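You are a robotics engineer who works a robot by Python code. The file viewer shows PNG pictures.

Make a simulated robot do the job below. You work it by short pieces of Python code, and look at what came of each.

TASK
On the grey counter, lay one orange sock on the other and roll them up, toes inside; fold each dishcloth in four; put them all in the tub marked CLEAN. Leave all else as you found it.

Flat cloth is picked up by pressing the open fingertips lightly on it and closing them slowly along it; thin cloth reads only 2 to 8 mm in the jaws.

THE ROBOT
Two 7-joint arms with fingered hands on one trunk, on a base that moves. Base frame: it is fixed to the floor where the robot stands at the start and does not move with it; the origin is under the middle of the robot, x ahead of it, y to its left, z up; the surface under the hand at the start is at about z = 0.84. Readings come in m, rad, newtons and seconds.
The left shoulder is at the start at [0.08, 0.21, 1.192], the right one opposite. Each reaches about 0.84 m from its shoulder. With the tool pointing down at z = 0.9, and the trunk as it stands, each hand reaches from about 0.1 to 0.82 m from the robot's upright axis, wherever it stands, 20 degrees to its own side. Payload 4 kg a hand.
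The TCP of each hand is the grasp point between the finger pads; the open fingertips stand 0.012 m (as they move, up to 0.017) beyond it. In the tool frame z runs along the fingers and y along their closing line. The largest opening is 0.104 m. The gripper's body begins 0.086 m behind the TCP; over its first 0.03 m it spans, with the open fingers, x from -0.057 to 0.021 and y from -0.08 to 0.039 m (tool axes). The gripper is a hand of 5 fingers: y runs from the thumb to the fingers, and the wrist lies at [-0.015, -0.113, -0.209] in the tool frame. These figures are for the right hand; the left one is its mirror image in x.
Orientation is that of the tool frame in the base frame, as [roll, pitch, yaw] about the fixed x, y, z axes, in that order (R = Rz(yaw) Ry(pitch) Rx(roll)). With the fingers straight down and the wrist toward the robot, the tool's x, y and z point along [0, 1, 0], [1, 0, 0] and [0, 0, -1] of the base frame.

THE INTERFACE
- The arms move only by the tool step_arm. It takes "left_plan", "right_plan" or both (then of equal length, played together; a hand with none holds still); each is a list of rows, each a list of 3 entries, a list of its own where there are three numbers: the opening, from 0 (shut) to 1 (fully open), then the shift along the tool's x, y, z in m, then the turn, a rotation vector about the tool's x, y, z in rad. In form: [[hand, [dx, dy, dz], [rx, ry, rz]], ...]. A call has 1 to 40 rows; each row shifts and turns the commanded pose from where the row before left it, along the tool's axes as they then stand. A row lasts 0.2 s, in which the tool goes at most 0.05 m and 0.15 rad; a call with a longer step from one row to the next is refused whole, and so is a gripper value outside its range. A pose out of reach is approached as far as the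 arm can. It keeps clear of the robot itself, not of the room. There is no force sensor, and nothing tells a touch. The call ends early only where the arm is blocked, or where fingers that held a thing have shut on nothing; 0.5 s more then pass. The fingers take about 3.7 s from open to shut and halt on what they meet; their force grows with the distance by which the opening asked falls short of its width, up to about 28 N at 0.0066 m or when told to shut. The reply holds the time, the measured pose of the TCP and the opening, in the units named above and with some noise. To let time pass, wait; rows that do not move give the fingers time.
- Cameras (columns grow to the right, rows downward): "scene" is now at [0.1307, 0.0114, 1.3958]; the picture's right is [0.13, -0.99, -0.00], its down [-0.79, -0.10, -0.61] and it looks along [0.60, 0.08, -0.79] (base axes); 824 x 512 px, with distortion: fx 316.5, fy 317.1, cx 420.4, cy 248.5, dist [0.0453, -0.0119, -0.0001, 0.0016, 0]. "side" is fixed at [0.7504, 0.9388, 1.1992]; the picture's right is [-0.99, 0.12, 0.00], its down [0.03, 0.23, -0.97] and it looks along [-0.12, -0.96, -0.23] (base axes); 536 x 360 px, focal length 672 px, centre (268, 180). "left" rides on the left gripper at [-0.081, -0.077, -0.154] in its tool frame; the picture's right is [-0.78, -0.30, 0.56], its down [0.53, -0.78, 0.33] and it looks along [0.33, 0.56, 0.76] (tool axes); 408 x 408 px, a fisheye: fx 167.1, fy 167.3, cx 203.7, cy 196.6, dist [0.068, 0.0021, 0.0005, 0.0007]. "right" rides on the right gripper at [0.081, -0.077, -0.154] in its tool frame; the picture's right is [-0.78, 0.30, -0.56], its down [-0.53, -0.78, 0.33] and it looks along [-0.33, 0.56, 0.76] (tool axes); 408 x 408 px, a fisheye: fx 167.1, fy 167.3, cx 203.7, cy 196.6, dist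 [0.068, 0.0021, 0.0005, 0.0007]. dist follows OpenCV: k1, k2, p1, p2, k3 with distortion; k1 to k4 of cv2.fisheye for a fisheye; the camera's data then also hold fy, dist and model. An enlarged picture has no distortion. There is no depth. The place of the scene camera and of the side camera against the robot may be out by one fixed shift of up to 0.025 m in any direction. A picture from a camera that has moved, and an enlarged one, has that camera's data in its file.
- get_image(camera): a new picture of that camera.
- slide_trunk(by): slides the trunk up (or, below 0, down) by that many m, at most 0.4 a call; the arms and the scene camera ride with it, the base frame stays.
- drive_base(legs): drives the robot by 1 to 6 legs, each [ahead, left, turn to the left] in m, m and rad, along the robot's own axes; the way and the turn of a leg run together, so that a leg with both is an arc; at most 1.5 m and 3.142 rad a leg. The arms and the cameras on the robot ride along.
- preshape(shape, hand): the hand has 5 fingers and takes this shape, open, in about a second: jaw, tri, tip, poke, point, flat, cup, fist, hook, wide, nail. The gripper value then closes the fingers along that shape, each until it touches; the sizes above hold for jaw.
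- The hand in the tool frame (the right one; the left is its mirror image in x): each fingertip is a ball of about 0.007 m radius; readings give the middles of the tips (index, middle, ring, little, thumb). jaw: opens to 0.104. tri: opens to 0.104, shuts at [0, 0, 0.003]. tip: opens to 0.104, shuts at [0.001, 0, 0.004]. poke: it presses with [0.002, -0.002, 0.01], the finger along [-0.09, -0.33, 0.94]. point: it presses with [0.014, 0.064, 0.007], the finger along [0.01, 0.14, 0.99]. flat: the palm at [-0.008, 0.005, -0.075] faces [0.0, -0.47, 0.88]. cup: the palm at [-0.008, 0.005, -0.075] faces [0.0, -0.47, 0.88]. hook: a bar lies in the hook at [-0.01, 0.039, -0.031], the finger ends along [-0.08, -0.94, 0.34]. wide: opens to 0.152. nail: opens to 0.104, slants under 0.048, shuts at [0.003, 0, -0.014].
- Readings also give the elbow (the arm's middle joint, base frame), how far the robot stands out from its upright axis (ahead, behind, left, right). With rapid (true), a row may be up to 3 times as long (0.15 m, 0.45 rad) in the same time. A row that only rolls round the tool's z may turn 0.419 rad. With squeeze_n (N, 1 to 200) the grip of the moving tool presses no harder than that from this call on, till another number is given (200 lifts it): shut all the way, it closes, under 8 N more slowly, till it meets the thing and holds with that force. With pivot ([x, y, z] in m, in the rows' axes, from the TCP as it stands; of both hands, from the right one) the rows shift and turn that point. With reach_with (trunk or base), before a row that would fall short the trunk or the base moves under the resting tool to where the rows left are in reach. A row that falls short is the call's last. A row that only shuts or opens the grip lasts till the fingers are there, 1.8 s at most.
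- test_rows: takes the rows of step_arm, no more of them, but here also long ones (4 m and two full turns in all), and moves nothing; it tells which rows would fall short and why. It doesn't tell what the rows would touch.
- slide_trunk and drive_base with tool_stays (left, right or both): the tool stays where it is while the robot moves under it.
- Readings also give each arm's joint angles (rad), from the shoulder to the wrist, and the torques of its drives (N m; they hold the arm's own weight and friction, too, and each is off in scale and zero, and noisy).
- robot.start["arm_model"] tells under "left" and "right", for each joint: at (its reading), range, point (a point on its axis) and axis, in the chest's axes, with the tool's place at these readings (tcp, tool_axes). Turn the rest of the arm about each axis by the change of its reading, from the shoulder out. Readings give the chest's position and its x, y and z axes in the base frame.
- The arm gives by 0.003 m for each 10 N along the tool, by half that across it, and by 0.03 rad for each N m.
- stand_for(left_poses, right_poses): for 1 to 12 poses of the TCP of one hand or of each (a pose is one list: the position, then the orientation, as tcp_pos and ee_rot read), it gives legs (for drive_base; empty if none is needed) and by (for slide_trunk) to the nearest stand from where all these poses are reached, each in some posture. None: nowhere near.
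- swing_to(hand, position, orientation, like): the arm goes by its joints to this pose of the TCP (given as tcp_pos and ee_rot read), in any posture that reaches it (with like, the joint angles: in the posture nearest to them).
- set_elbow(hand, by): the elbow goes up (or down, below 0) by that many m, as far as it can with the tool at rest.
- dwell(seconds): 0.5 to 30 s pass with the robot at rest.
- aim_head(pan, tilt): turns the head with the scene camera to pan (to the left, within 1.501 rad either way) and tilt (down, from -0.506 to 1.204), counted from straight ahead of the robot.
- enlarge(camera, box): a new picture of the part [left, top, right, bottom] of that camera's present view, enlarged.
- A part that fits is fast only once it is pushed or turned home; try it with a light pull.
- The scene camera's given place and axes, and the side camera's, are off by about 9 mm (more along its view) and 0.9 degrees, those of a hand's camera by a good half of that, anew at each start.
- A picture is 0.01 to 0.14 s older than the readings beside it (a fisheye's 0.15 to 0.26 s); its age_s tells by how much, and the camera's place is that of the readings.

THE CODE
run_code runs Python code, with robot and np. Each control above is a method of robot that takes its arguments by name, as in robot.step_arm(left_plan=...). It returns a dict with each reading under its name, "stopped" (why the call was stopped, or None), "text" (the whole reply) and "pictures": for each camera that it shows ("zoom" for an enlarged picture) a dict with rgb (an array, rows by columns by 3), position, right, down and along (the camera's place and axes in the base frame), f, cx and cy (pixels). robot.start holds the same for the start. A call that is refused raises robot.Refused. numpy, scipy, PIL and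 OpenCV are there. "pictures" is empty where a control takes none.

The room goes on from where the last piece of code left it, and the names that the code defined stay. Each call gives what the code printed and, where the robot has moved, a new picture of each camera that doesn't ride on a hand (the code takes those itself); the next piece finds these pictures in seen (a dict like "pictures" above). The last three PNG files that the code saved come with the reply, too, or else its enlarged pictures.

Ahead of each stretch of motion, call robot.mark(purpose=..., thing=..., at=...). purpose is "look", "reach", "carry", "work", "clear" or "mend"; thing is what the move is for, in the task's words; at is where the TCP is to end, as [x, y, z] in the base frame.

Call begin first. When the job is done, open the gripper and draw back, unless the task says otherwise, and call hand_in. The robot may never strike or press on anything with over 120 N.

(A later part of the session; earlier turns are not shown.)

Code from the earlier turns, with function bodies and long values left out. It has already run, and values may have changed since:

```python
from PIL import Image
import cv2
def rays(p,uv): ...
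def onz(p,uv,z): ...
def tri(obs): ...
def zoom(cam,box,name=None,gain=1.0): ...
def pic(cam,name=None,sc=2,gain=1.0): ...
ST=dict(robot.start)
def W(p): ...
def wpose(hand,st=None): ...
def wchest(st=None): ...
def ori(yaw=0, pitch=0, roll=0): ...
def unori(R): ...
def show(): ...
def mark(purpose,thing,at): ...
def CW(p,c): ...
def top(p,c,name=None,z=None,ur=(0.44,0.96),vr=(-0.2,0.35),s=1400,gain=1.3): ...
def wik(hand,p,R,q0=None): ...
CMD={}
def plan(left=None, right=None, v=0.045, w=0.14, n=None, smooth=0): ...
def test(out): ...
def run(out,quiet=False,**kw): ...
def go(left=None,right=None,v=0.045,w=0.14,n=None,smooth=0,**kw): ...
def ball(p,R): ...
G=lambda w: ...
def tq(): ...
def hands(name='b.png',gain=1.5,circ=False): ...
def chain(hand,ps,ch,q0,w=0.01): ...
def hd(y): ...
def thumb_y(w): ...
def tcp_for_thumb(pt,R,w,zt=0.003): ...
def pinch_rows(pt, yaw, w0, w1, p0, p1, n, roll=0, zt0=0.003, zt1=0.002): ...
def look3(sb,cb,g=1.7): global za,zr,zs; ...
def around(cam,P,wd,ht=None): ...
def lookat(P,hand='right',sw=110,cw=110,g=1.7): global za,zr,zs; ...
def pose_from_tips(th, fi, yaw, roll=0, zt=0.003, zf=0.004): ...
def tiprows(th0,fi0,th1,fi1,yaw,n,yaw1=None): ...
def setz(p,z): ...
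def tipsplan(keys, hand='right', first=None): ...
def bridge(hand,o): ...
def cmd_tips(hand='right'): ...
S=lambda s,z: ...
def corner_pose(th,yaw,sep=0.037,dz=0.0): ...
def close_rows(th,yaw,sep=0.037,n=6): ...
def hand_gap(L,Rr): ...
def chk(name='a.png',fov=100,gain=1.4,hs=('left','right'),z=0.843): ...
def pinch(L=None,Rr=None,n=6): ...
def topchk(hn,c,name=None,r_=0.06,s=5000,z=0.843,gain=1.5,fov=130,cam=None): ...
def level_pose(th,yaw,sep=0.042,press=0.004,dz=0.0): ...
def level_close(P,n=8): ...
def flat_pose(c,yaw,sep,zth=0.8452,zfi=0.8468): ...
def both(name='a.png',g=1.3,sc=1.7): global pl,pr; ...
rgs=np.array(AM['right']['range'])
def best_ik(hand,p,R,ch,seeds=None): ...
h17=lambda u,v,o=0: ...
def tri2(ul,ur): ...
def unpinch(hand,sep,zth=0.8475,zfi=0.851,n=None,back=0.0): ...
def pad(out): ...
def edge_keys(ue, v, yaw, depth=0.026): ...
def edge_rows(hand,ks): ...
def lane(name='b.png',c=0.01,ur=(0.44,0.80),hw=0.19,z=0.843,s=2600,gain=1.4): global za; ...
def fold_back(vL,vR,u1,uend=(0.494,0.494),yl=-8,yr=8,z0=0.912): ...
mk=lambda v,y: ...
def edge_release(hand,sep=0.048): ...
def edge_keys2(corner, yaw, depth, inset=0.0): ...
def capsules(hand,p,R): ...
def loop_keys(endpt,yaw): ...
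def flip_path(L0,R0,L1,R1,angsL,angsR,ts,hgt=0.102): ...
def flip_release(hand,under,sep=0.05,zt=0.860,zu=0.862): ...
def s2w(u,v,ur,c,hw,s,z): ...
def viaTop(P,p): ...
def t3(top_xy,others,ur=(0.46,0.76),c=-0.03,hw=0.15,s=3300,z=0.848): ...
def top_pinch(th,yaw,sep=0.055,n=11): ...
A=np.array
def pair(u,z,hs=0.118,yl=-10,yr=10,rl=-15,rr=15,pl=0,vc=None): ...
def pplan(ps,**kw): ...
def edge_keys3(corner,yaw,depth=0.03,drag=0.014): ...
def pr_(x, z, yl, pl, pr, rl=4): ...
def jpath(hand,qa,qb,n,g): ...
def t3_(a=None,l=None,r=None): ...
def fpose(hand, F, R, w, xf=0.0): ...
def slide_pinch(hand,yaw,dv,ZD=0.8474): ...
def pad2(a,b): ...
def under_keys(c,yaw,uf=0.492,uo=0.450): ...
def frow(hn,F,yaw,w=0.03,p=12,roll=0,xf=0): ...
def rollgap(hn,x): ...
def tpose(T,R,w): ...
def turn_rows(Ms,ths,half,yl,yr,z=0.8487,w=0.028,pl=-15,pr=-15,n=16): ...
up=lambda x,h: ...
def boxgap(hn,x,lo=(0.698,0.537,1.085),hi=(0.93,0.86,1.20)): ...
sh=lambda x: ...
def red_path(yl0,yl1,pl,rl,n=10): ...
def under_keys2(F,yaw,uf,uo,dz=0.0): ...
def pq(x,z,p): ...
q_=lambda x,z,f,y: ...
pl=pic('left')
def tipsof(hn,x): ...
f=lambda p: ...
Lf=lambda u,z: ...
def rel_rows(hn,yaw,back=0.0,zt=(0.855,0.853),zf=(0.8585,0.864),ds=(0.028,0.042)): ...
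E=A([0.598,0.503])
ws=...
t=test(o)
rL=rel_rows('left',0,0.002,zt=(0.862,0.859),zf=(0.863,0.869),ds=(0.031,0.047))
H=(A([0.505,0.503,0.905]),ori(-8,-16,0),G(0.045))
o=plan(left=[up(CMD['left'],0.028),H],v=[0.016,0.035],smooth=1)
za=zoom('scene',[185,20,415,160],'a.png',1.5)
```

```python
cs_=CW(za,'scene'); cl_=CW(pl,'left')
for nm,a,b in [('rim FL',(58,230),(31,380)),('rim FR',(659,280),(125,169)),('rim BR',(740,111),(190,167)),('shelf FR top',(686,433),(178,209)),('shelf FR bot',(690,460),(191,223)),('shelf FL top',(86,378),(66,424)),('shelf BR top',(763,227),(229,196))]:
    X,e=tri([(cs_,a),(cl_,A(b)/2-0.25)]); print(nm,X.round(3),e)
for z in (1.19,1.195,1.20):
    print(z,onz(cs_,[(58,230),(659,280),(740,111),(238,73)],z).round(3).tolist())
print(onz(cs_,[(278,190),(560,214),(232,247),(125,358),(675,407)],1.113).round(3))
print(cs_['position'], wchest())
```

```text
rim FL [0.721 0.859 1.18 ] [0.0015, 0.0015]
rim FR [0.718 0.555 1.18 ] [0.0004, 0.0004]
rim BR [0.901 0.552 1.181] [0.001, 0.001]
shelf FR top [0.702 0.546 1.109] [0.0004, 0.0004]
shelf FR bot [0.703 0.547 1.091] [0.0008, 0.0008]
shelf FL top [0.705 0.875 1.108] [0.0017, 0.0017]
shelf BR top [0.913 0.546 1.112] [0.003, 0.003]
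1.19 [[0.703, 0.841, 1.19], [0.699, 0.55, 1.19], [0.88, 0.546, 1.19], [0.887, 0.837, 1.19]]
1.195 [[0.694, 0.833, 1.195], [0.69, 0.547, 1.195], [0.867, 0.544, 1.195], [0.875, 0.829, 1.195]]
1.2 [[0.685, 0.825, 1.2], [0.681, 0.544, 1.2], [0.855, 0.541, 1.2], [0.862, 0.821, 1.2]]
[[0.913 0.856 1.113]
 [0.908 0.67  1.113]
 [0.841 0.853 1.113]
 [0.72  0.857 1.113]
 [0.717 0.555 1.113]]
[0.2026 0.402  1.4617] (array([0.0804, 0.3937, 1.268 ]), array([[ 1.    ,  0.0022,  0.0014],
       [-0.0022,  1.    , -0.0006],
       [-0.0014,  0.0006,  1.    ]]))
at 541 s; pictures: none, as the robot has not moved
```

```python
print(rgs.round(2))
TU=(0.718,0.903); TV=(0.553,0.858); TZ=(1.112,1.181)
def tubgap(hn,x,detail=False):
    w=x[2]*0.104; sx=1 if hn=='right' else -1; p,R=x[:2]; f_=lambda v: p+R@(A(v)*[sx,1,1]); C=capsules(hn,p,R)
    h=w/2
    for xx in(0.008,-0.011,-0.028,-0.045):
        C+=[(f_([xx,0.009+h,0.002 if xx>-0.04 else -0.012]),f_([xx,0.036+0.55*h,-0.035]),0.009),(f_([xx,0.036+0.55*h,-0.035]),f_([xx,0.022,-0.098]),0.013)]
    C+=[(f_([0,-0.008-h,0.002]),f_([0,-0.035-0.5*h,-0.035]),0.009),(f_([0,-0.035-0.5*h,-0.035]),f_([0,-0.045,-0.10]),0.016)]
    boxes={'front':((TU[0]-.002,TV[0],1.09),(TU[0]+.003,TV[1],TZ[1])),'back':((TU[1]-.003,TV[0],1.09),(TU[1]+.01,TV[1],TZ[1])),'right':((TU[0],TV[0]-.002,1.09),(TU[1],TV[0]+.003,TZ[1])),'left':((TU[0],TV[1]-.003,1.09),(TU[1],TV[1]+.002,TZ[1])),'wall':((0.912,-1,0),(1.2,2,3)),'shelf':((0.702,0.546,1.09),(0.92,0.876,1.112))}
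    res={}
    P=np.concatenate([np.c_[a+(b-a)*np.linspace(0,1,9)[:,None],np.full(9,r_)] for a,b,r_ in C])
    for k,(lo,hi) in boxes.items():
        res[k]=round(float((np.linalg.norm(np.maximum(0,np.maximum(A(lo)-P[:,:3],P[:,:3]-A(hi))),axis=1)-P[:,3]).min()),3)
    return res if detail else min(res.values())
ch=wchest()
for dz in (0,0.1,0.18):
    c2=(ch[0]+[0,0,dz],ch[1]); print('dz',dz)
    for p,yw,pt in [((0.70,0.72,1.33),-5,-25),((0.855,0.775,1.32),0,-25),((0.86,0.775,1.23),0,-22),((0.785,0.775,1.142),0,-5),((0.785,0.775,1.16),0,12),((0.48,0.32,0.85),-12,-22),((0.48,0.2,0.85),-20,-22),((0.59,0.16,0.85),-20,0)]:
        e,q,m=best_ik('left',p,ori(yw,pt,0),c2); print(p,pt,round(e,4),q.round(2),round(m,2),tubgap('left',(A(p),ori(yw,pt,0),0.07)))
```

```text
[[-1.87  1.87]
 [-1.15  2.16]
 [-2.57  2.57]
 [ 0.03  2.57]
 [-2.86  2.86]
 [-2.01  2.01]
 [-3.    3.  ]]
dz 0
(0.7, 0.72, 1.33) -25 0.0 [ 0.82  1.49 -0.61  1.4   0.97 -1.43  0.16] 0.58 0.136
(0.855, 0.775, 1.32) -25 0.0001 [ 0.52  1.73 -0.69  0.49  0.98 -1.02 -0.17] 0.44 0.024
(0.86, 0.775, 1.23) -22 0.0001 [ 0.55  1.55 -0.74  0.59  0.95 -0.96 -0.14] 0.56 0.017
(0.785, 0.775, 1.142) -5 0.0 [ 0.65  1.42 -0.8   0.82  0.91 -1.25 -0.04] 0.75 0.006
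(0.785, 0.775, 1.16) 12 0.0021 [ 0.34  1.75 -0.78  0.04  0.92 -1.37 -0.3 ] 0.01 0.022
(0.48, 0.32, 0.85) -22 0.0001 [ 0.39  0.44 -1.83  1.63 -0.59 -1.26  1.44] 0.74 0.309
(0.48, 0.2, 0.85) -22 0.0 [-0.27  0.62 -1.43  1.32 -0.42 -1.22  1.51] 0.78 0.383
(0.59, 0.16, 0.85) 0 0.0001 [-0.5   1.16 -1.58  0.67  0.69 -0.9   1.18] 0.64 0.258
dz 0.1
(0.7, 0.72, 1.33) -25 0.0 [ 1.04  1.37 -0.95  1.57  1.02 -1.13  0.28] 0.79 0.136
(0.855, 0.775, 1.32) -25 0.0001 [ 0.6   1.48 -0.76  0.72  0.93 -0.92 -0.09] 0.69 0.024
(0.86, 0.775, 1.23) -22 0.0001 [ 0.67  1.48 -1.26  0.69  1.29 -0.67 -0.02] 0.66 0.017
(0.785, 0.775, 1.142) -5 0.0001 [ 0.74  1.32 -1.11  0.85  1.06 -1.    0.02] 0.82 0.006
(0.785, 0.775, 1.16) 12 0.0003 [ 0.44  1.56 -1.2   0.26  1.29 -1.22 -0.21] 0.23 0.022
(0.48, 0.32, 0.85) -22 0.0001 [ 0.27  0.41 -1.85  1.28 -0.71 -1.1   1.75] 0.71 0.309
(0.48, 0.2, 0.85) -22 0.0001 [-0.42  0.6  -1.49  0.95 -0.5  -1.04  1.82] 0.91 0.383
(0.59, 0.16, 0.85) 0 0.0005 [-0.82  1.03 -1.55  0.08  0.85 -0.56  1.04] 0.04 0.258
dz 0.18
(0.7, 0.72, 1.33) -25 0.0 [ 0.99  1.04 -0.87  1.63  0.8  -1.12  0.14] 0.88 0.136
(0.855, 0.775, 1.32) -25 0.0001 [ 0.69  1.39 -1.05  0.79  1.08 -0.71 -0.01] 0.75 0.024
(0.86, 0.775, 1.23) -22 0.0002 [ 0.67  1.36 -1.32  0.66  1.29 -0.53 -0.06] 0.63 0.017
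(0.785, 0.775, 1.142) -5 0.0001 [ 0.75  1.28 -1.4   0.78  1.23 -0.75  0.03] 0.74 0.006
(0.785, 0.775, 1.16) 12 0.0003 [ 0.42  1.43 -1.2   0.22  1.28 -1.08 -0.25] 0.18 0.022
(0.48, 0.32, 0.85) -22 0.0001 [-0.06  0.43 -1.76  0.89 -0.73 -1.01  2.08] 0.8 0.309
(0.48, 0.2, 0.85) -22 0.0001 [-0.76  0.65 -1.57  0.46 -0.42 -0.87  2.2 ] 0.43 0.383
(0.59, 0.16, 0.85) 0 0.042 [-0.83  0.91 -1.49  0.04  0.64 -0.42  1.21] 0.01 0.258
at 541 s; pictures: none, as the robot has not moved
```

```python
def spine_keys(v,yaw,uf,uo=0.450,dz=0.0026):
    d=hd(yaw); c=A([0.4875,v,0.]); L=lambda u,z: setz(c+d*(u-c[0])/d[0],z); ue=0.4735+0.0165*d[0]
    return [(L(uo,0.8315),L(uf,0.8477+dz),yaw,0),(L(0.465,0.8315),L(uf-0.004,0.8477+dz),yaw,3),(L(0.4665,0.8325),L(ue+0.008,0.8477+dz),yaw,3),(L(0.469,0.8385),L(ue+0.003,0.8479+dz),yaw,2),(L(0.4715,0.8425),L(ue,0.8485+dz),yaw,2)]
PL,rowsL=edge_rows('left',spine_keys(0.504,-4,0.517))
o=plan(left=[up(PL,0.025),PL]+rowsL+[(rowsL[-1][0],rowsL[-1][1],0)],v=[0.025,0.009]+[0.045]*(len(rowsL)+1)); t=test(o); print(t[:50],len(o['left']),[unori(x[1])[1].round() for x in o['left']])
if t.startswith('every'):
    mark('reach','green dishcloth',rowsL[-1][0]); run(o)
    a=zoom('left',around('left',wpose('left')[0],130)); Image.fromarray(f(a)).save('a.png')
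    lane('b.png',c=0.45,ur=(0.42,0.72),hw=0.16,s=3000,z=0.848)
```

```text
every row is in reach
left fingertips at the last  17 [np.float64(-16.0), np.float64(-16.0), np.float64(-16.0), np.float64(-16.0), np.float64(-16.0), np.float64(-18.0), np.float64(-19.0), np.float64(-21.0), np.float64(-22.0), np.float64(-25.0), np.float64(-27.0), np.float64(-31.0), np.float64(-30.0), np.float64(-29.0), np.float64(-28.0), np.float64(-28.0), np.float64(-28.0)]
left at [0.4808 0.5019 0.85  ] [ -4.  -25.1   0. ] err mm [ 1.3 -2.6 -0.1] rot 0.045 w 0.0098 q [ 1.05  0.86 -2.52  1.91 -0.67 -1.25  1.84]
at 545 s; pictures: scene, side, a.png, b.png
```

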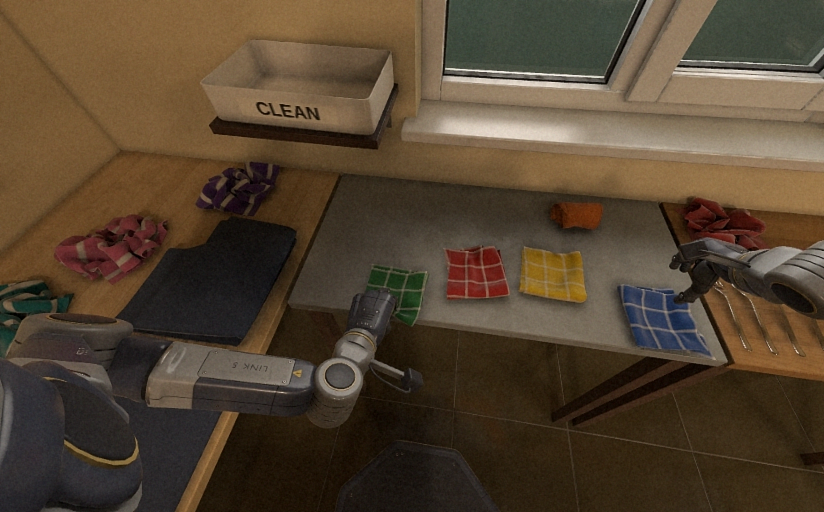

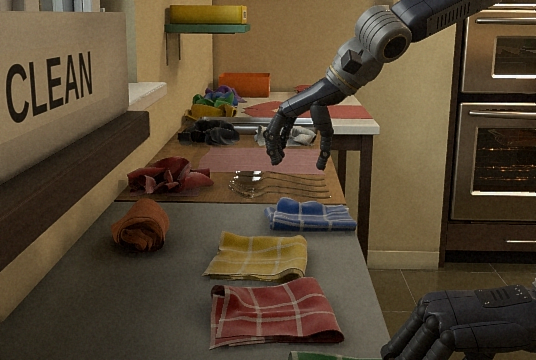

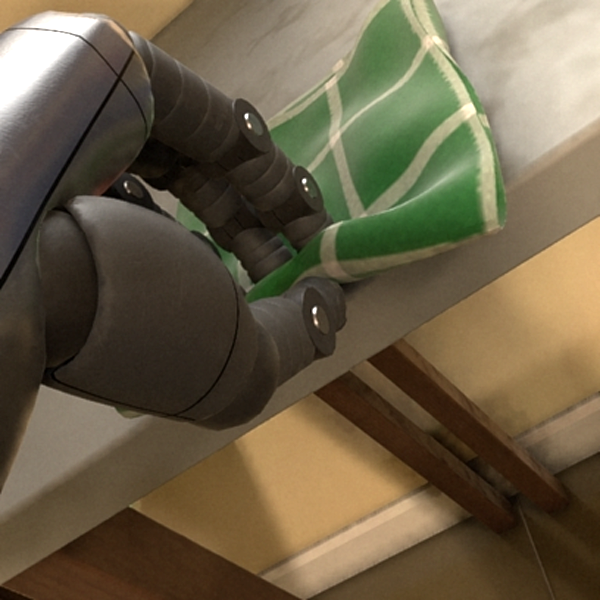

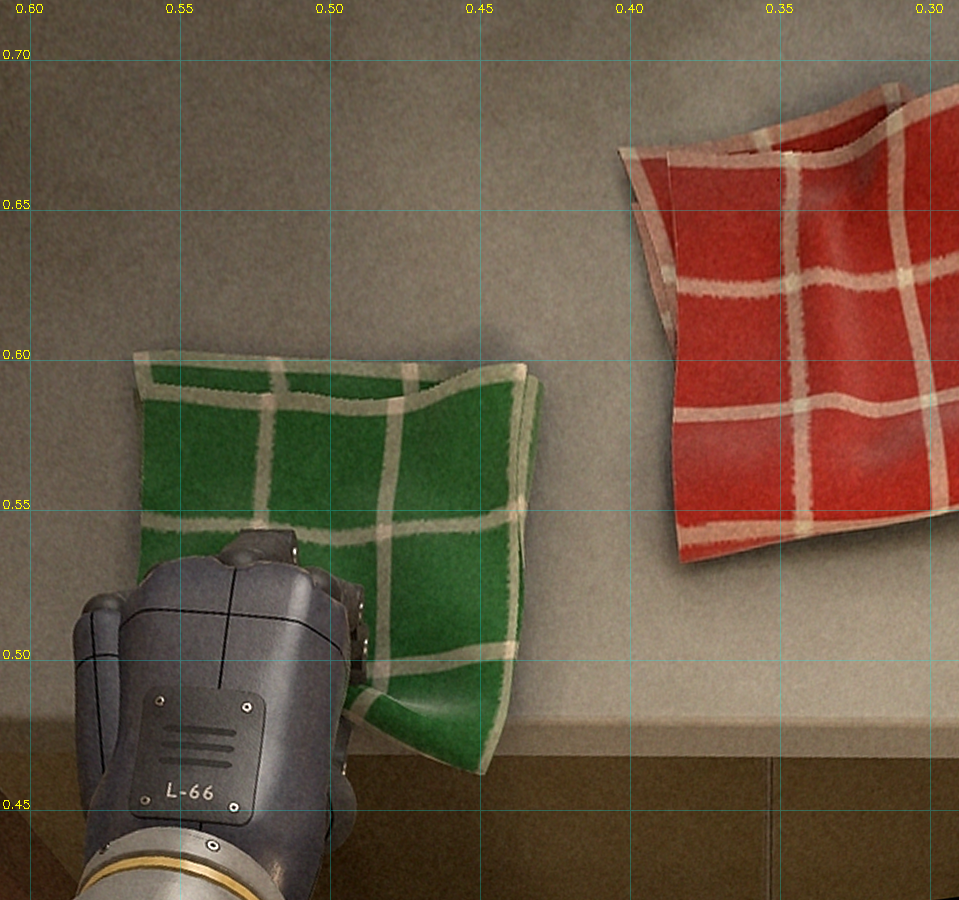

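```python
ws=[(A([0.495,0.505,0.895]),ori(-4,-24,0),0),(A([0.535,0.52,0.975]),ori(-3,-22,0),0),(A([0.585,0.60,1.15]),ori(-2,-20,0),0)]
o=plan(left=ws,v=[0.02,0.028,0.035],smooth=2); t=test(o); print(t[:50],min(tubgap('left',x) for x in o['left']))
if t.startswith('every'):
    mark('carry','green dishcloth',[0.79,0.775,1.148]); run(o); show()
    a=zoom('left',around('left',wpose('left')[0]-[0,0,0.04],190)); Image.fromarray(f(a)).save('a.png')
    a=zoom('scene',around('scene',wpose('left')[0]-[0,0,0.05],200),'b.png',1.4)
    a=zoom('right',around('right',wpose('left')[0]-[0,0,0.05],90)); Image.fromarray(f(a)).save('c.png')
```

```text
every row is in reach
left fingertips at the last  0.096
left at [0.5996 0.5949 1.1453] [ -2.2 -17.5   0.2] err mm [14.6 -5.1 -4.7] rot 0.044 w 0.0 q [ 1.07  1.57 -1.37  2.07  0.86 -1.22  1.05]
time_s: 548.4
left_tcp_pos: [0.6793, 0.502, 1.1453]
left_ee_rot: [2.836, -0.003, 1.389]
left_gripper_width: 0.0
left_shape: jaw
left_fingertips: [[-0.0055, 0.0075, 0.0055], [0.0097, 0.0082, 0.0037], [0.0277, 0.0022, 0.0013], [0.0435, 0.0032, -0.0122], [0.0013, -0.0065, 0.002]]
left_joint angles: [1.072, 1.567, -1.37, 2.07, 0.862, -1.215, 1.049]
left_joint torques: [-0.26, 9.92, 5.2, -0.62, -0.79, 0.43, 0.0]
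left_elbow: [0.41, 0.826, 1.261]
right_tcp_pos: [0.5632, -0.1138, 0.9476]
right_ee_rot: [3.091, -0.004, 1.161]
right_gripper_width: 0.059
right_shape: jaw
right_fingertips: [[0.0064, 0.037,
left [0.5996 0.5949 1.1453] [ -2.2 -17.5   0.2] w 0.0 q [ 1.07  1.57 -1.37  2.07  0.86 -1.22  1.05] elb [0.29 0.88 1.26]
right [ 0.5737 -0.0312  0.9476] [-15.2  -2.9   0.2] w 0.059 q [ 1.4   1.57 -1.99  1.69  0.89 -0.63  0.98] elb [ 0.19 -0.11  1.27]
base [0.078 0.393] -0.006 chest z 1.2654 t 548.4 stopped None
at 549 s; pictures: scene, side, a.png, b.png, c.png
```

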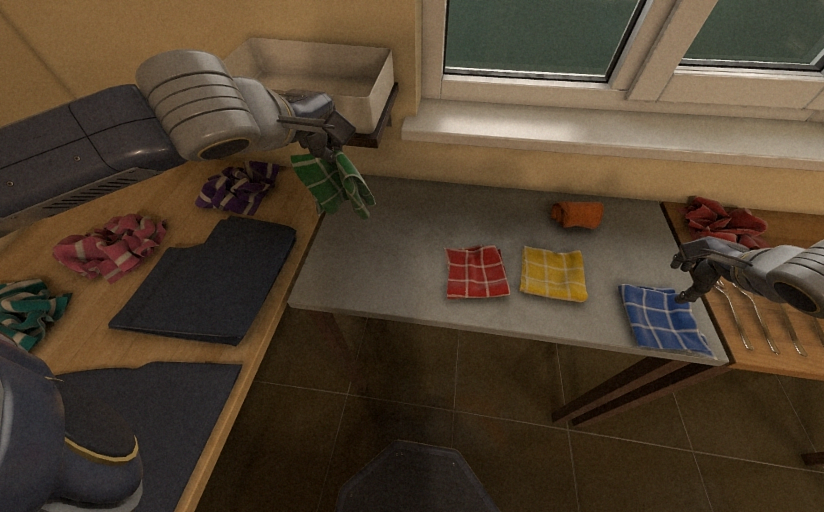

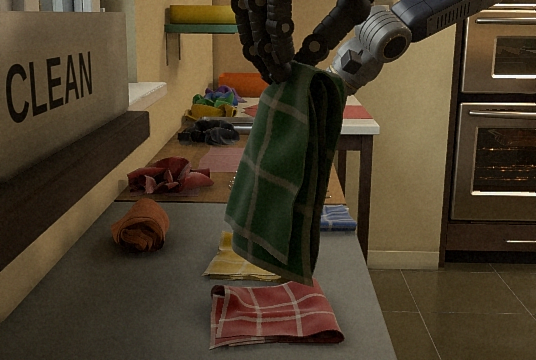

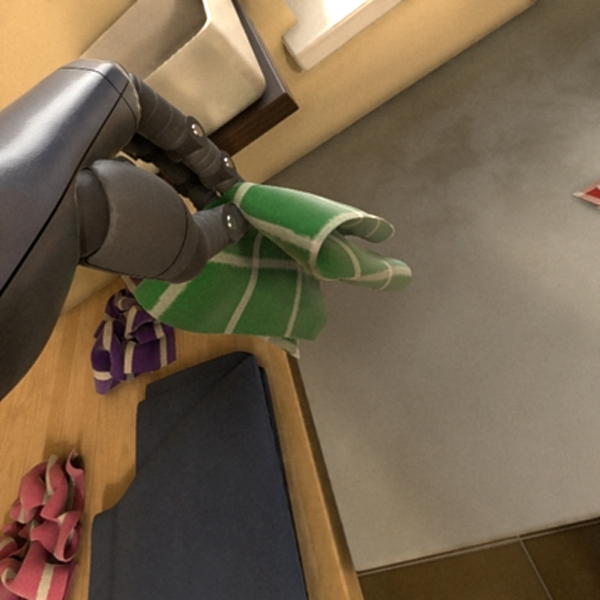

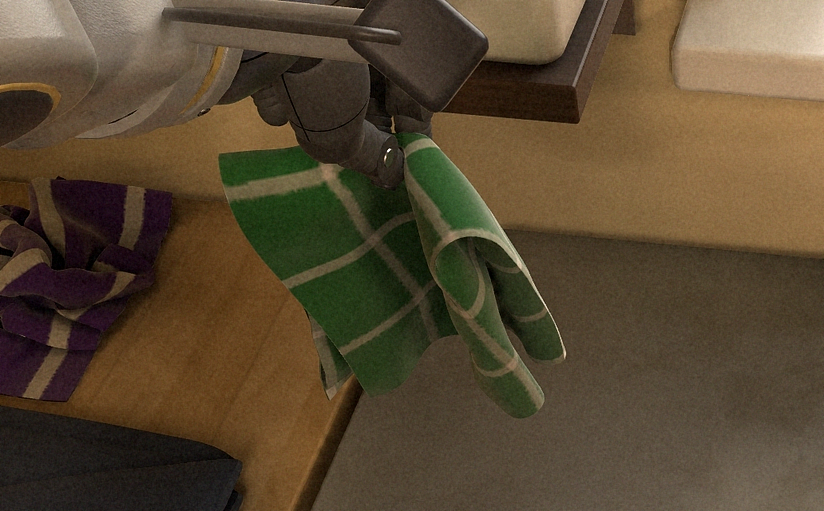

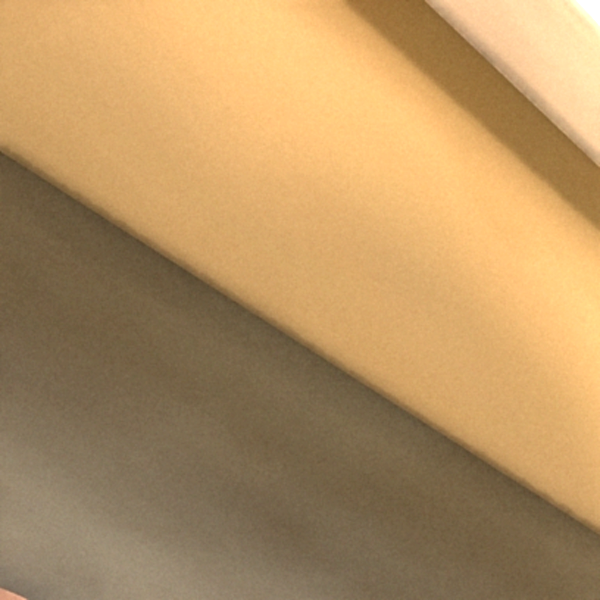

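```python
print(CMD['left'][0],CMD['left'][2],unori(CMD['left'][1]))
P_=wpose('left')[0]
ca=zoom('scene',around('scene',P_-[0,0,0.05],200),'a.png',1.6); cl=zoom('left',around('left',P_-[0,0,0.06],130)); Image.fromarray(np.clip(cv2.resize(cl['rgb'],None,fx=2,fy=2,interpolation=cv2.INTER_CUBIC)*1.6,0,255).astype(np.uint8)).save('b.png')
cs2=zoom('side',[140,20,480,320],'c.png',2.2); print(cs2['rgb'].shape)
```

```text
[0.5996 0.5949 1.1453] 0.0 [ -2.1625 -17.5091   0.1802]
(360, 536, 3)
at 550 s; pictures: a.png, b.png, c.png
```

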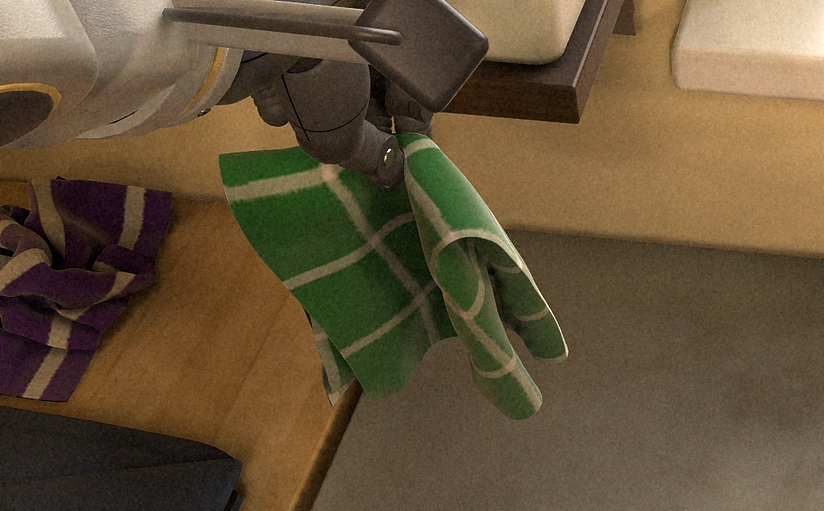

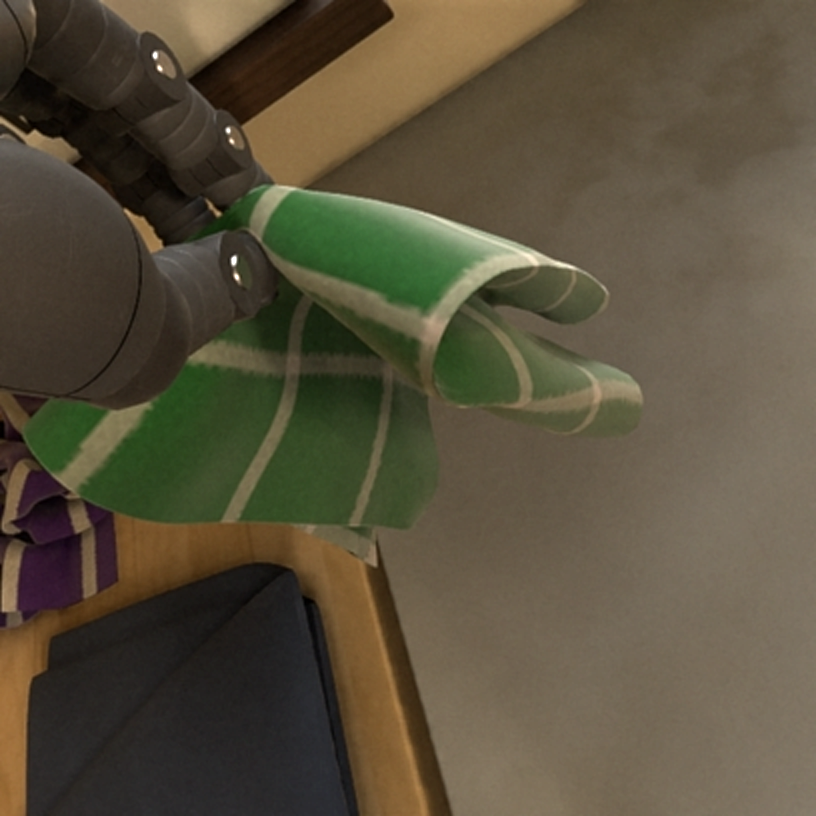

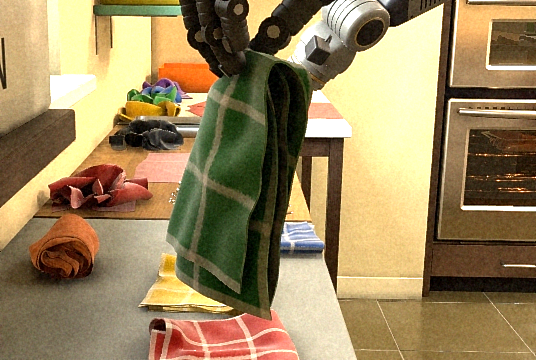

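```python
c1=CW(ca,'scene'); c2=CW(cl,'left')
for nm,a,b in [('BL top',(332,402),(376,565)),('BL bot',(378,400),(410,528)),('BR bot',(530,418),(638,425)),('BR top',(566,354),(606,300)),('L spine',(221,185),(60,485)),('R spine',(436,262),(428,335)),('mid cross',(376,243),(293,365)),('mid cross2',(413,305),(388,365))]:
    X,e=tri([(c1,a),(c2,A(b)/2-0.25)]); print(nm,(X-P_).round(3),e)
c3=CW(cs2,'side')
for nm,uv,vv in [('ridge bottom',(167,243),0.60),('BL',(270,318),0.63)]:
    d=rays(c3,uv)[0]; o_=A(c3['position']); X=o_+d*(vv-o_[1])/d[1]; print(nm,(X-P_).round(3))
```

```text
BL top [-0.023  0.043 -0.12 ] [0.0005, 0.0005]
BL bot [-0.017  0.027 -0.122] [0.0022, 0.0022]
BR bot [-0.016 -0.043 -0.125] [0.0013, 0.0013]
BR top [ 0.013 -0.054 -0.114] [0.0015, 0.0015]
L spine [-0.034  0.048  0.004] [0.0024, 0.0024]
R spine [-0.028 -0.026 -0.025] [0.0023, 0.0023]
mid cross [-0.01   0.008 -0.035] [0.0003, 0.0003]
mid cross2 [ 0.013  0.009 -0.09 ] [0.0017, 0.0017]
ridge bottom [ 0.04   0.005 -0.102]
BL [-0.017  0.035 -0.134]
at 550 s; pictures: none, as the robot has not moved
```

```python
def tub_path(v,dz=0.0,yaw=0,g=0):
    return [(A([0.625,v-0.04,1.245]),ori(yaw-1,-12,0),g),(A([0.68,v,1.258]),ori(yaw,-8,0),g),(A([0.775,v,1.252]),ori(yaw,-5,0),g),(A([0.812,v,1.215+dz*0.5]),ori(yaw,-7,0),g),(A([0.833,v,1.178+dz]),ori(yaw,-10,0),g),(A([0.845,v,1.146+dz]),ori(yaw,-12,0),g)]
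ws=tub_path(0.778)
o=plan(left=ws,v=[0.035,0.03,0.025,0.016,0.014,0.012],smooth=1); t=test(o); print(t[:300])
for x in ws: print(x[0],tubgap('left',x,True))
q=ST['left_joint angles']
for x in ws: q,e=wik('left',x[0],x[1],q); print(q.round(2),round(e,4))
for du,dz_,pt,w in [(-0.004,0.002,-15,0.02),(-0.005,0.008,-18,0.035),(-0.008,0.04,-18,0.04)]:
    x=(ws[-1][0]+[du,0,dz_],ori(0,pt,0),G(w)); print(tubgap('left',x,True),tipsof('left',x)[[0,4]].round(3).tolist())
```

```text
every row is in reach
left fingertips at the last pose, as now bent (base frame): [[0.956, 0.641, 1.144], [0.958, 0.657, 1.145], [0.954, 0.676, 1.146], [0.955, 0.691, 1.159], [0.942, 0.649, 1.143]]
[0.625 0.738 1.245] {'front': 0.092, 'back': 0.255, 'right': 0.192, 'left': 0.125, 'wall': 0.245, 'shelf': 0.138}
[0.68  0.778 1.258] {'front': 0.07, 'back': 0.209, 'right': 0.218, 'left': 0.084, 'wall': 0.188, 'shelf': 0.135}
[0.775 0.778 1.252] {'front': 0.073, 'back': 0.124, 'right': 0.214, 'left': 0.074, 'wall': 0.091, 'shelf': 0.128}
[0.812 0.778 1.215] {'front': 0.065, 'back': 0.074, 'right': 0.206, 'left': 0.046, 'wall': 0.056, 'shelf': 0.091}
[0.833 0.778 1.178] {'front': 0.058, 'back': 0.039, 'right': 0.172, 'left': 0.023, 'wall': 0.037, 'shelf': 0.054}
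[0.845 0.778 1.146] {'front': 0.056, 'back': 0.015, 'right': 0.148, 'left': 0.02, 'wall': 0.026, 'shelf': 0.021}
[ 1.21  1.64 -1.03  1.63  1.34 -1.31  0.4 ] 0.0001
[ 1.05  1.71 -1.06  1.26  1.38 -1.33  0.21] 0.0
[ 0.7   1.77 -1.12  0.68  1.35 -1.28 -0.02] 0.0001
[ 0.61  1.72 -1.14  0.55  1.33 -1.15 -0.08] 0.0
[ 0.59  1.64 -1.15  0.54  1.31 -1.03 -0.1 ] 0.0
[ 0.59  1.57 -1.15  0.54  1.29 -0.93 -0.11] 0.0
{'front': 0.049, 'back': 0.017, 'right': 0.145, 'left': 0.021, 'wall': 0.027, 'shelf': 0.02} [[0.858, 0.772, 1.149], [0.825, 0.778, 1.14]]
{'front': 0.045, 'back': 0.021, 'right': 0.145, 'left': 0.021, 'wall': 0.026, 'shelf': 0.023} [[0.864, 0.772, 1.158], [0.817, 0.778, 1.143]]
{'front': 0.051, 'back': 0.028, 'right': 0.166, 'left': 0.026, 'wall': 0.028, 'shelf': 0.054} [[0.864, 0.772, 1.191], [0.811, 0.778, 1.175]]
at 550 s; pictures: scene, side
```

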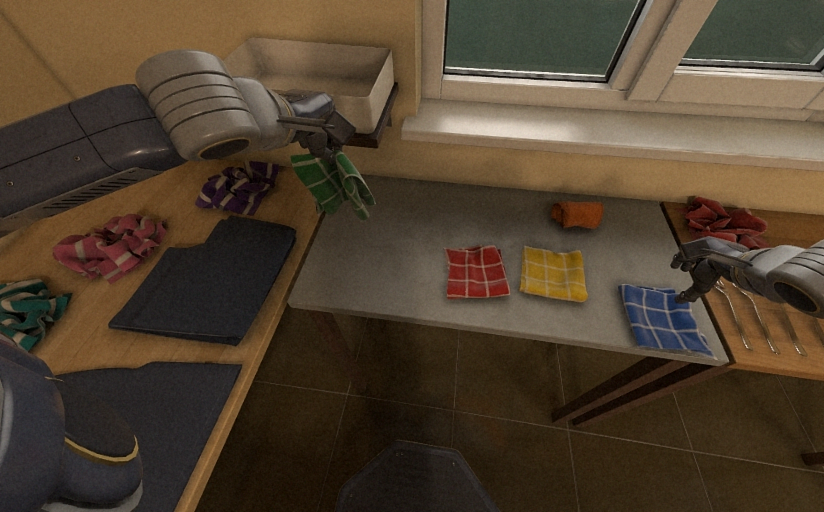

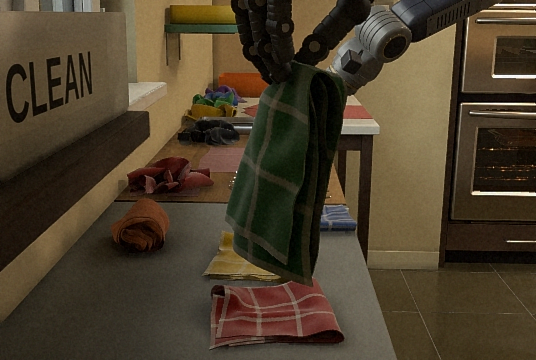

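```python
o=plan(left=ws[:4],v=[0.035,0.03,0.022,0.016],smooth=1)
mark('carry','green dishcloth',ws[-1][0]); run(o); show()
def tubpics(hn='left'):
    global ca,cl
    ca=zoom('scene',[165,10,425,170],'a.png',1.4)
    cl=zoom(hn,around(hn,A([0.80,wpose(hn)[0][1]-0.01,1.14]),230)); Image.fromarray(np.clip(cv2.resize(cl['rgb'],None,fx=2,fy=2,interpolation=cv2.INTER_CUBIC)*1.3,0,255).astype(np.uint8)).save('b.png')
tubpics()
```

```text
left at [0.8119 0.7785 1.2154] [-0.  -7.   0.1] err mm [-0.1  0.5  0.4] rot 0.002 w 0.0 q [ 0.64  1.71 -1.15  0.59  1.34 -1.15 -0.06]
left [0.8119 0.7785 1.2154] [-0.  -7.   0.1] w 0.0 q [ 0.64  1.71 -1.15  0.59  1.34 -1.15 -0.06] elb [0.39 0.8  1.3 ]
right [ 0.5742 -0.0314  0.9484] [-15.2  -2.9   0.1] w 0.059 q [ 1.4   1.55 -2.    1.68  0.87 -0.62  0.99] elb [ 0.19 -0.11  1.27]
base [0.078 0.393] -0.006 chest z 1.2716 t 554.5 stopped None
at 554 s; pictures: scene, side, a.png, b.png
```

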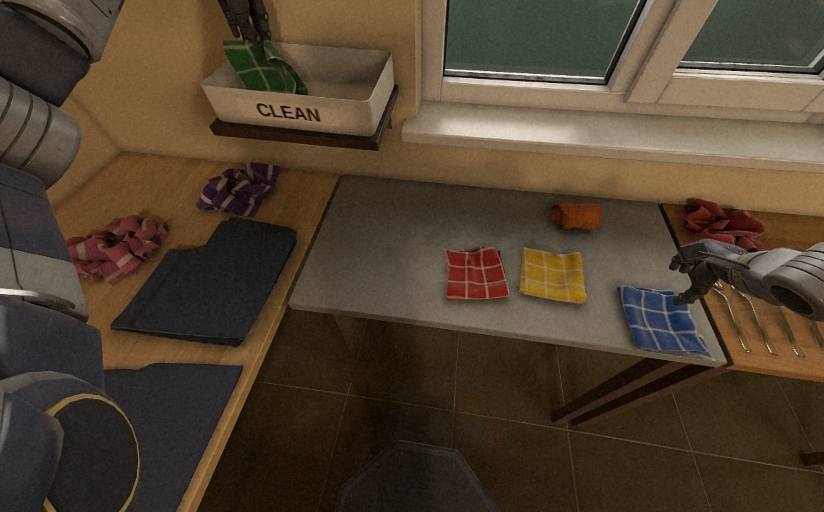

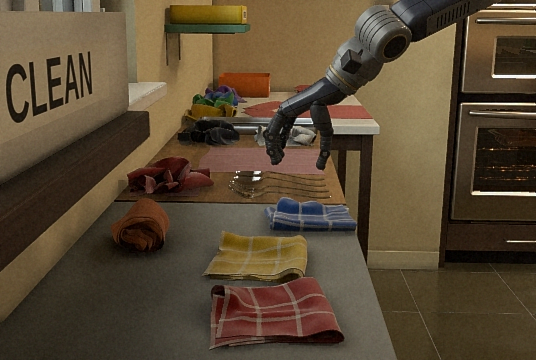

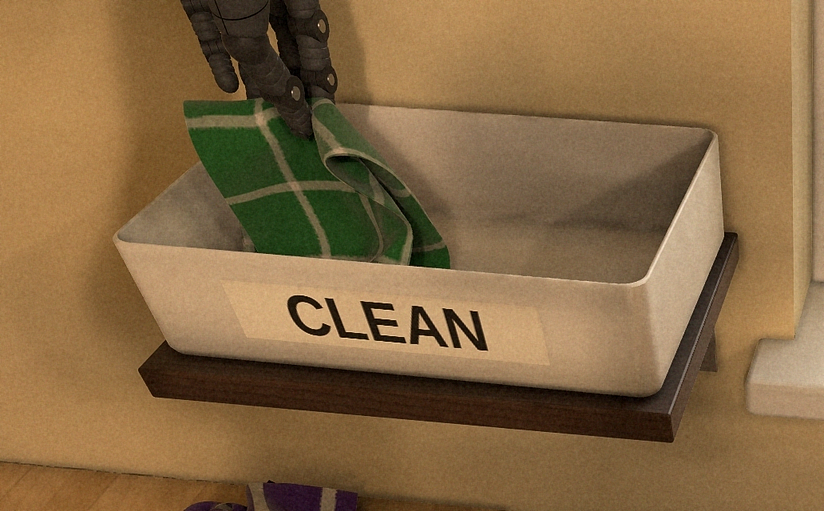

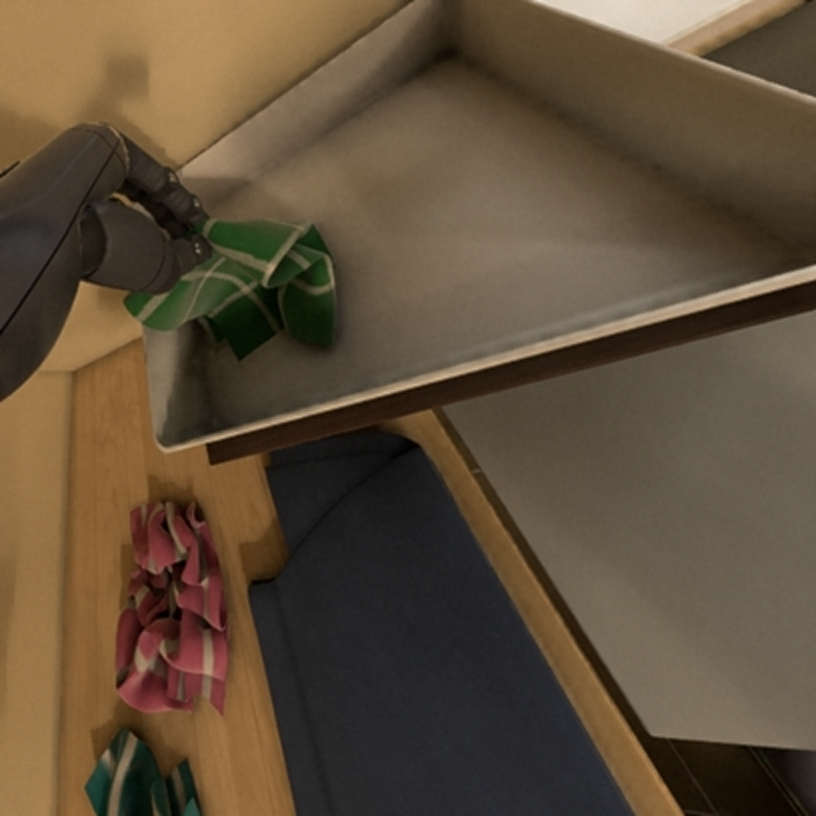

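```python
cl=zoom('left',around('left',A([0.785,0.775,1.14]),90)); Image.fromarray(np.clip(cv2.resize(cl['rgb'],None,fx=2,fy=2,interpolation=cv2.INTER_CUBIC)*1.7,0,255).astype(np.uint8)).save('a.png')
def tubtop(hn='left',name='b.png',z=1.114,gain=1.6):
    p=pic(hn); return top(p,hn,name,z=z,ur=(0.68,0.94),vr=(0.52,0.89),s=2800,gain=gain)
tubtop();
```

```text
at 554 s; pictures: a.png, b.png
```

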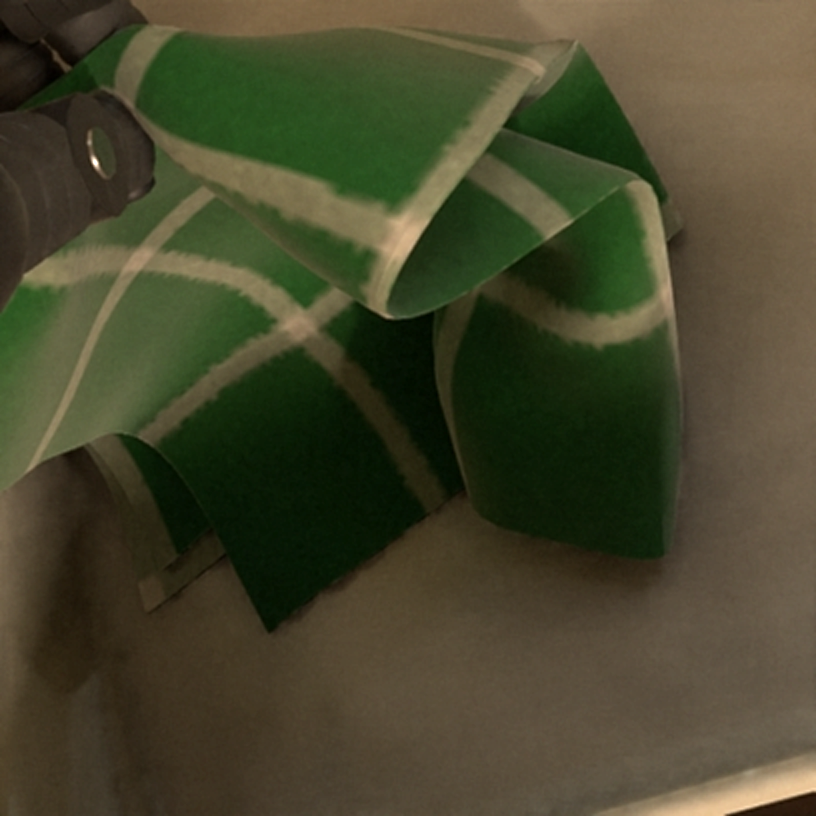

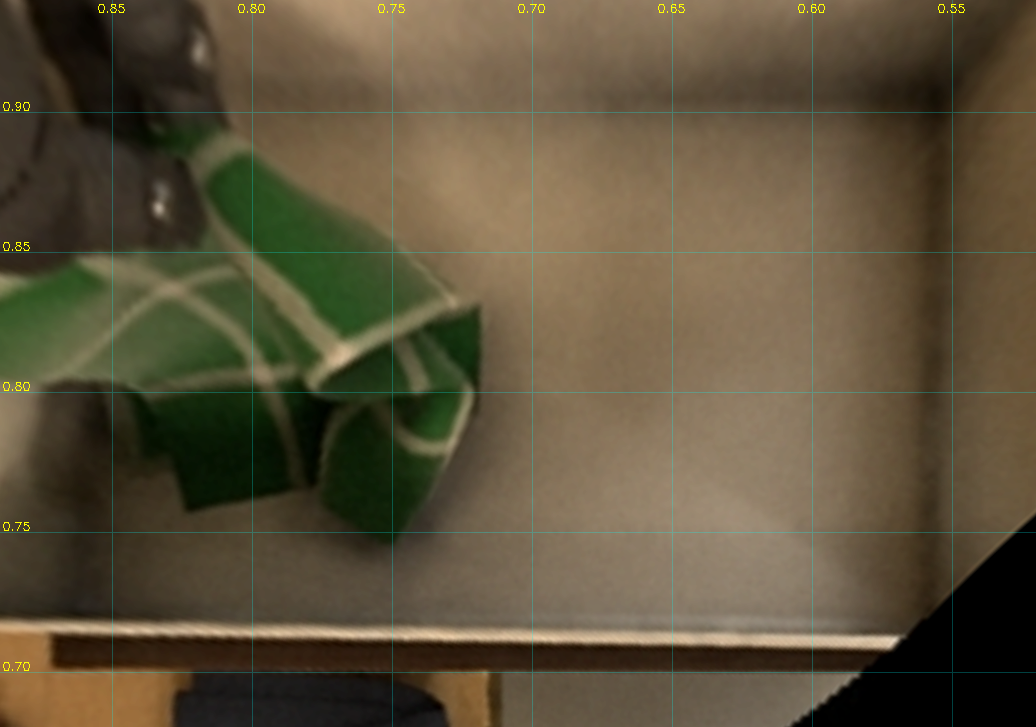

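```python
ws=[(A([0.845,0.779,1.19]),ori(0,-11,0),0),(A([0.856,0.779,1.162]),ori(0,-15,0),0),(A([0.857,0.779,1.143]),ori(0,-17,0),0)]
o=plan(left=ws,v=0.012,smooth=1); t=test(o); print(t[:50],tubgap('left',ws[-1],True))
if t.startswith('every'):
    run(o)
    cl=zoom('left',around('left',A([0.81,0.77,1.125]),130)); Image.fromarray(np.clip(cv2.resize(cl['rgb'],None,fx=2,fy=2,interpolation=cv2.INTER_CUBIC)*1.7,0,255).astype(np.uint8)).save('a.png')
    tubtop(z=1.118);
```

```text
every row is in reach
left fingertips at the last  {'front': 0.048, 'back': 0.007, 'right': 0.14, 'left': 0.019, 'wall': 0.018, 'shelf': 0.018}
left at [0.8563 0.7803 1.1437] [ -0.1 -16.9   0.3] err mm [-0.7  1.3  0.7] rot 0.005 w 0.0 q [ 0.64  1.53 -1.19  0.62  1.29 -0.81 -0.08]
at 557 s; pictures: scene, side, a.png, b.png
```

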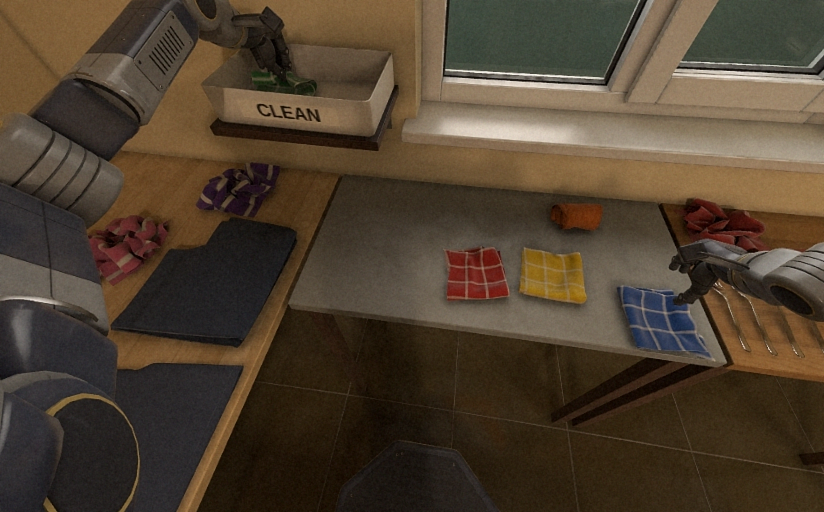

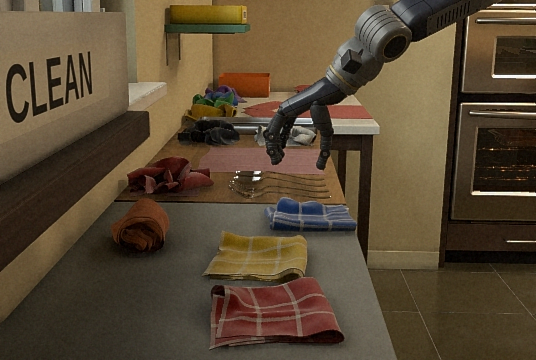

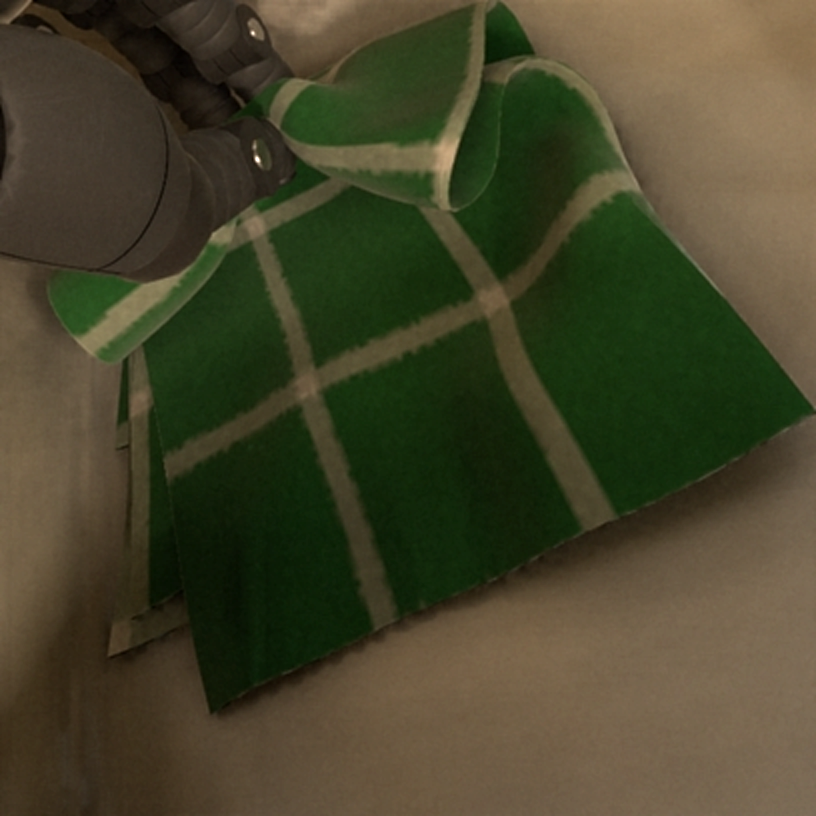

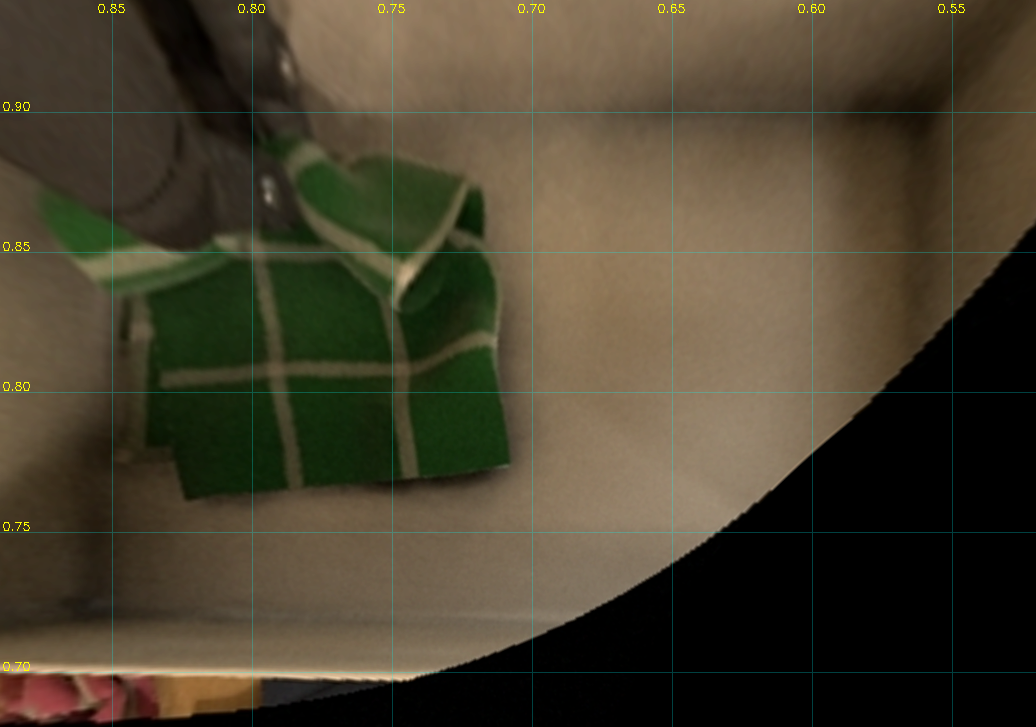

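```python
T,F=cmd_tips('left'); print(T,F)
ks=[(T,F,0,0),(A([0.840,T[1],1.134]),A([0.870,T[1],1.145]),0,3),(A([0.832,T[1],1.1245]),A([0.874,T[1],1.148]),0,3)]
rows=tipsplan(ks); o=plan(left=rows); print(test(o)[:50],[unori(x[1])[1].round() for x in o['left']],[tubgap('left',x) for x in o['left']],tubgap('left',rows[-1],True))
mark('clear','green dishcloth',rows[-1][0]); run(o)
cl=zoom('left',around('left',A([0.83,0.77,1.125]),150)); Image.fromarray(np.clip(cv2.resize(cl['rgb'],None,fx=2,fy=2,interpolation=cv2.INTER_CUBIC)*1.7,0,255).astype(np.uint8)).save('a.png')
tubtop(z=1.118);
```

```text
[0.8493 0.779  1.1375] [0.8658 0.779  1.1415]
every row is in reach
left fingertips at the last  [np.float64(-19.0), np.float64(-21.0), np.float64(-22.0), np.float64(-26.0), np.float64(-28.0), np.float64(-30.0)] [0.008, 0.009, 0.01, 0.011, 0.008, 0.004] {'front': 0.011, 'back': 0.016, 'right': 0.124, 'left': 0.019, 'wall': 0.026, 'shelf': 0.004}
left at [0.851  0.7796 1.1405] [  0.  -30.4  -0.1] err mm [-0.7  0.6  1. ] rot 0.002 w 0.0333 q [ 0.8   1.4  -1.24  0.91  1.13 -0.55  0.1 ]
at 558 s; pictures: scene, side, a.png, b.png
```

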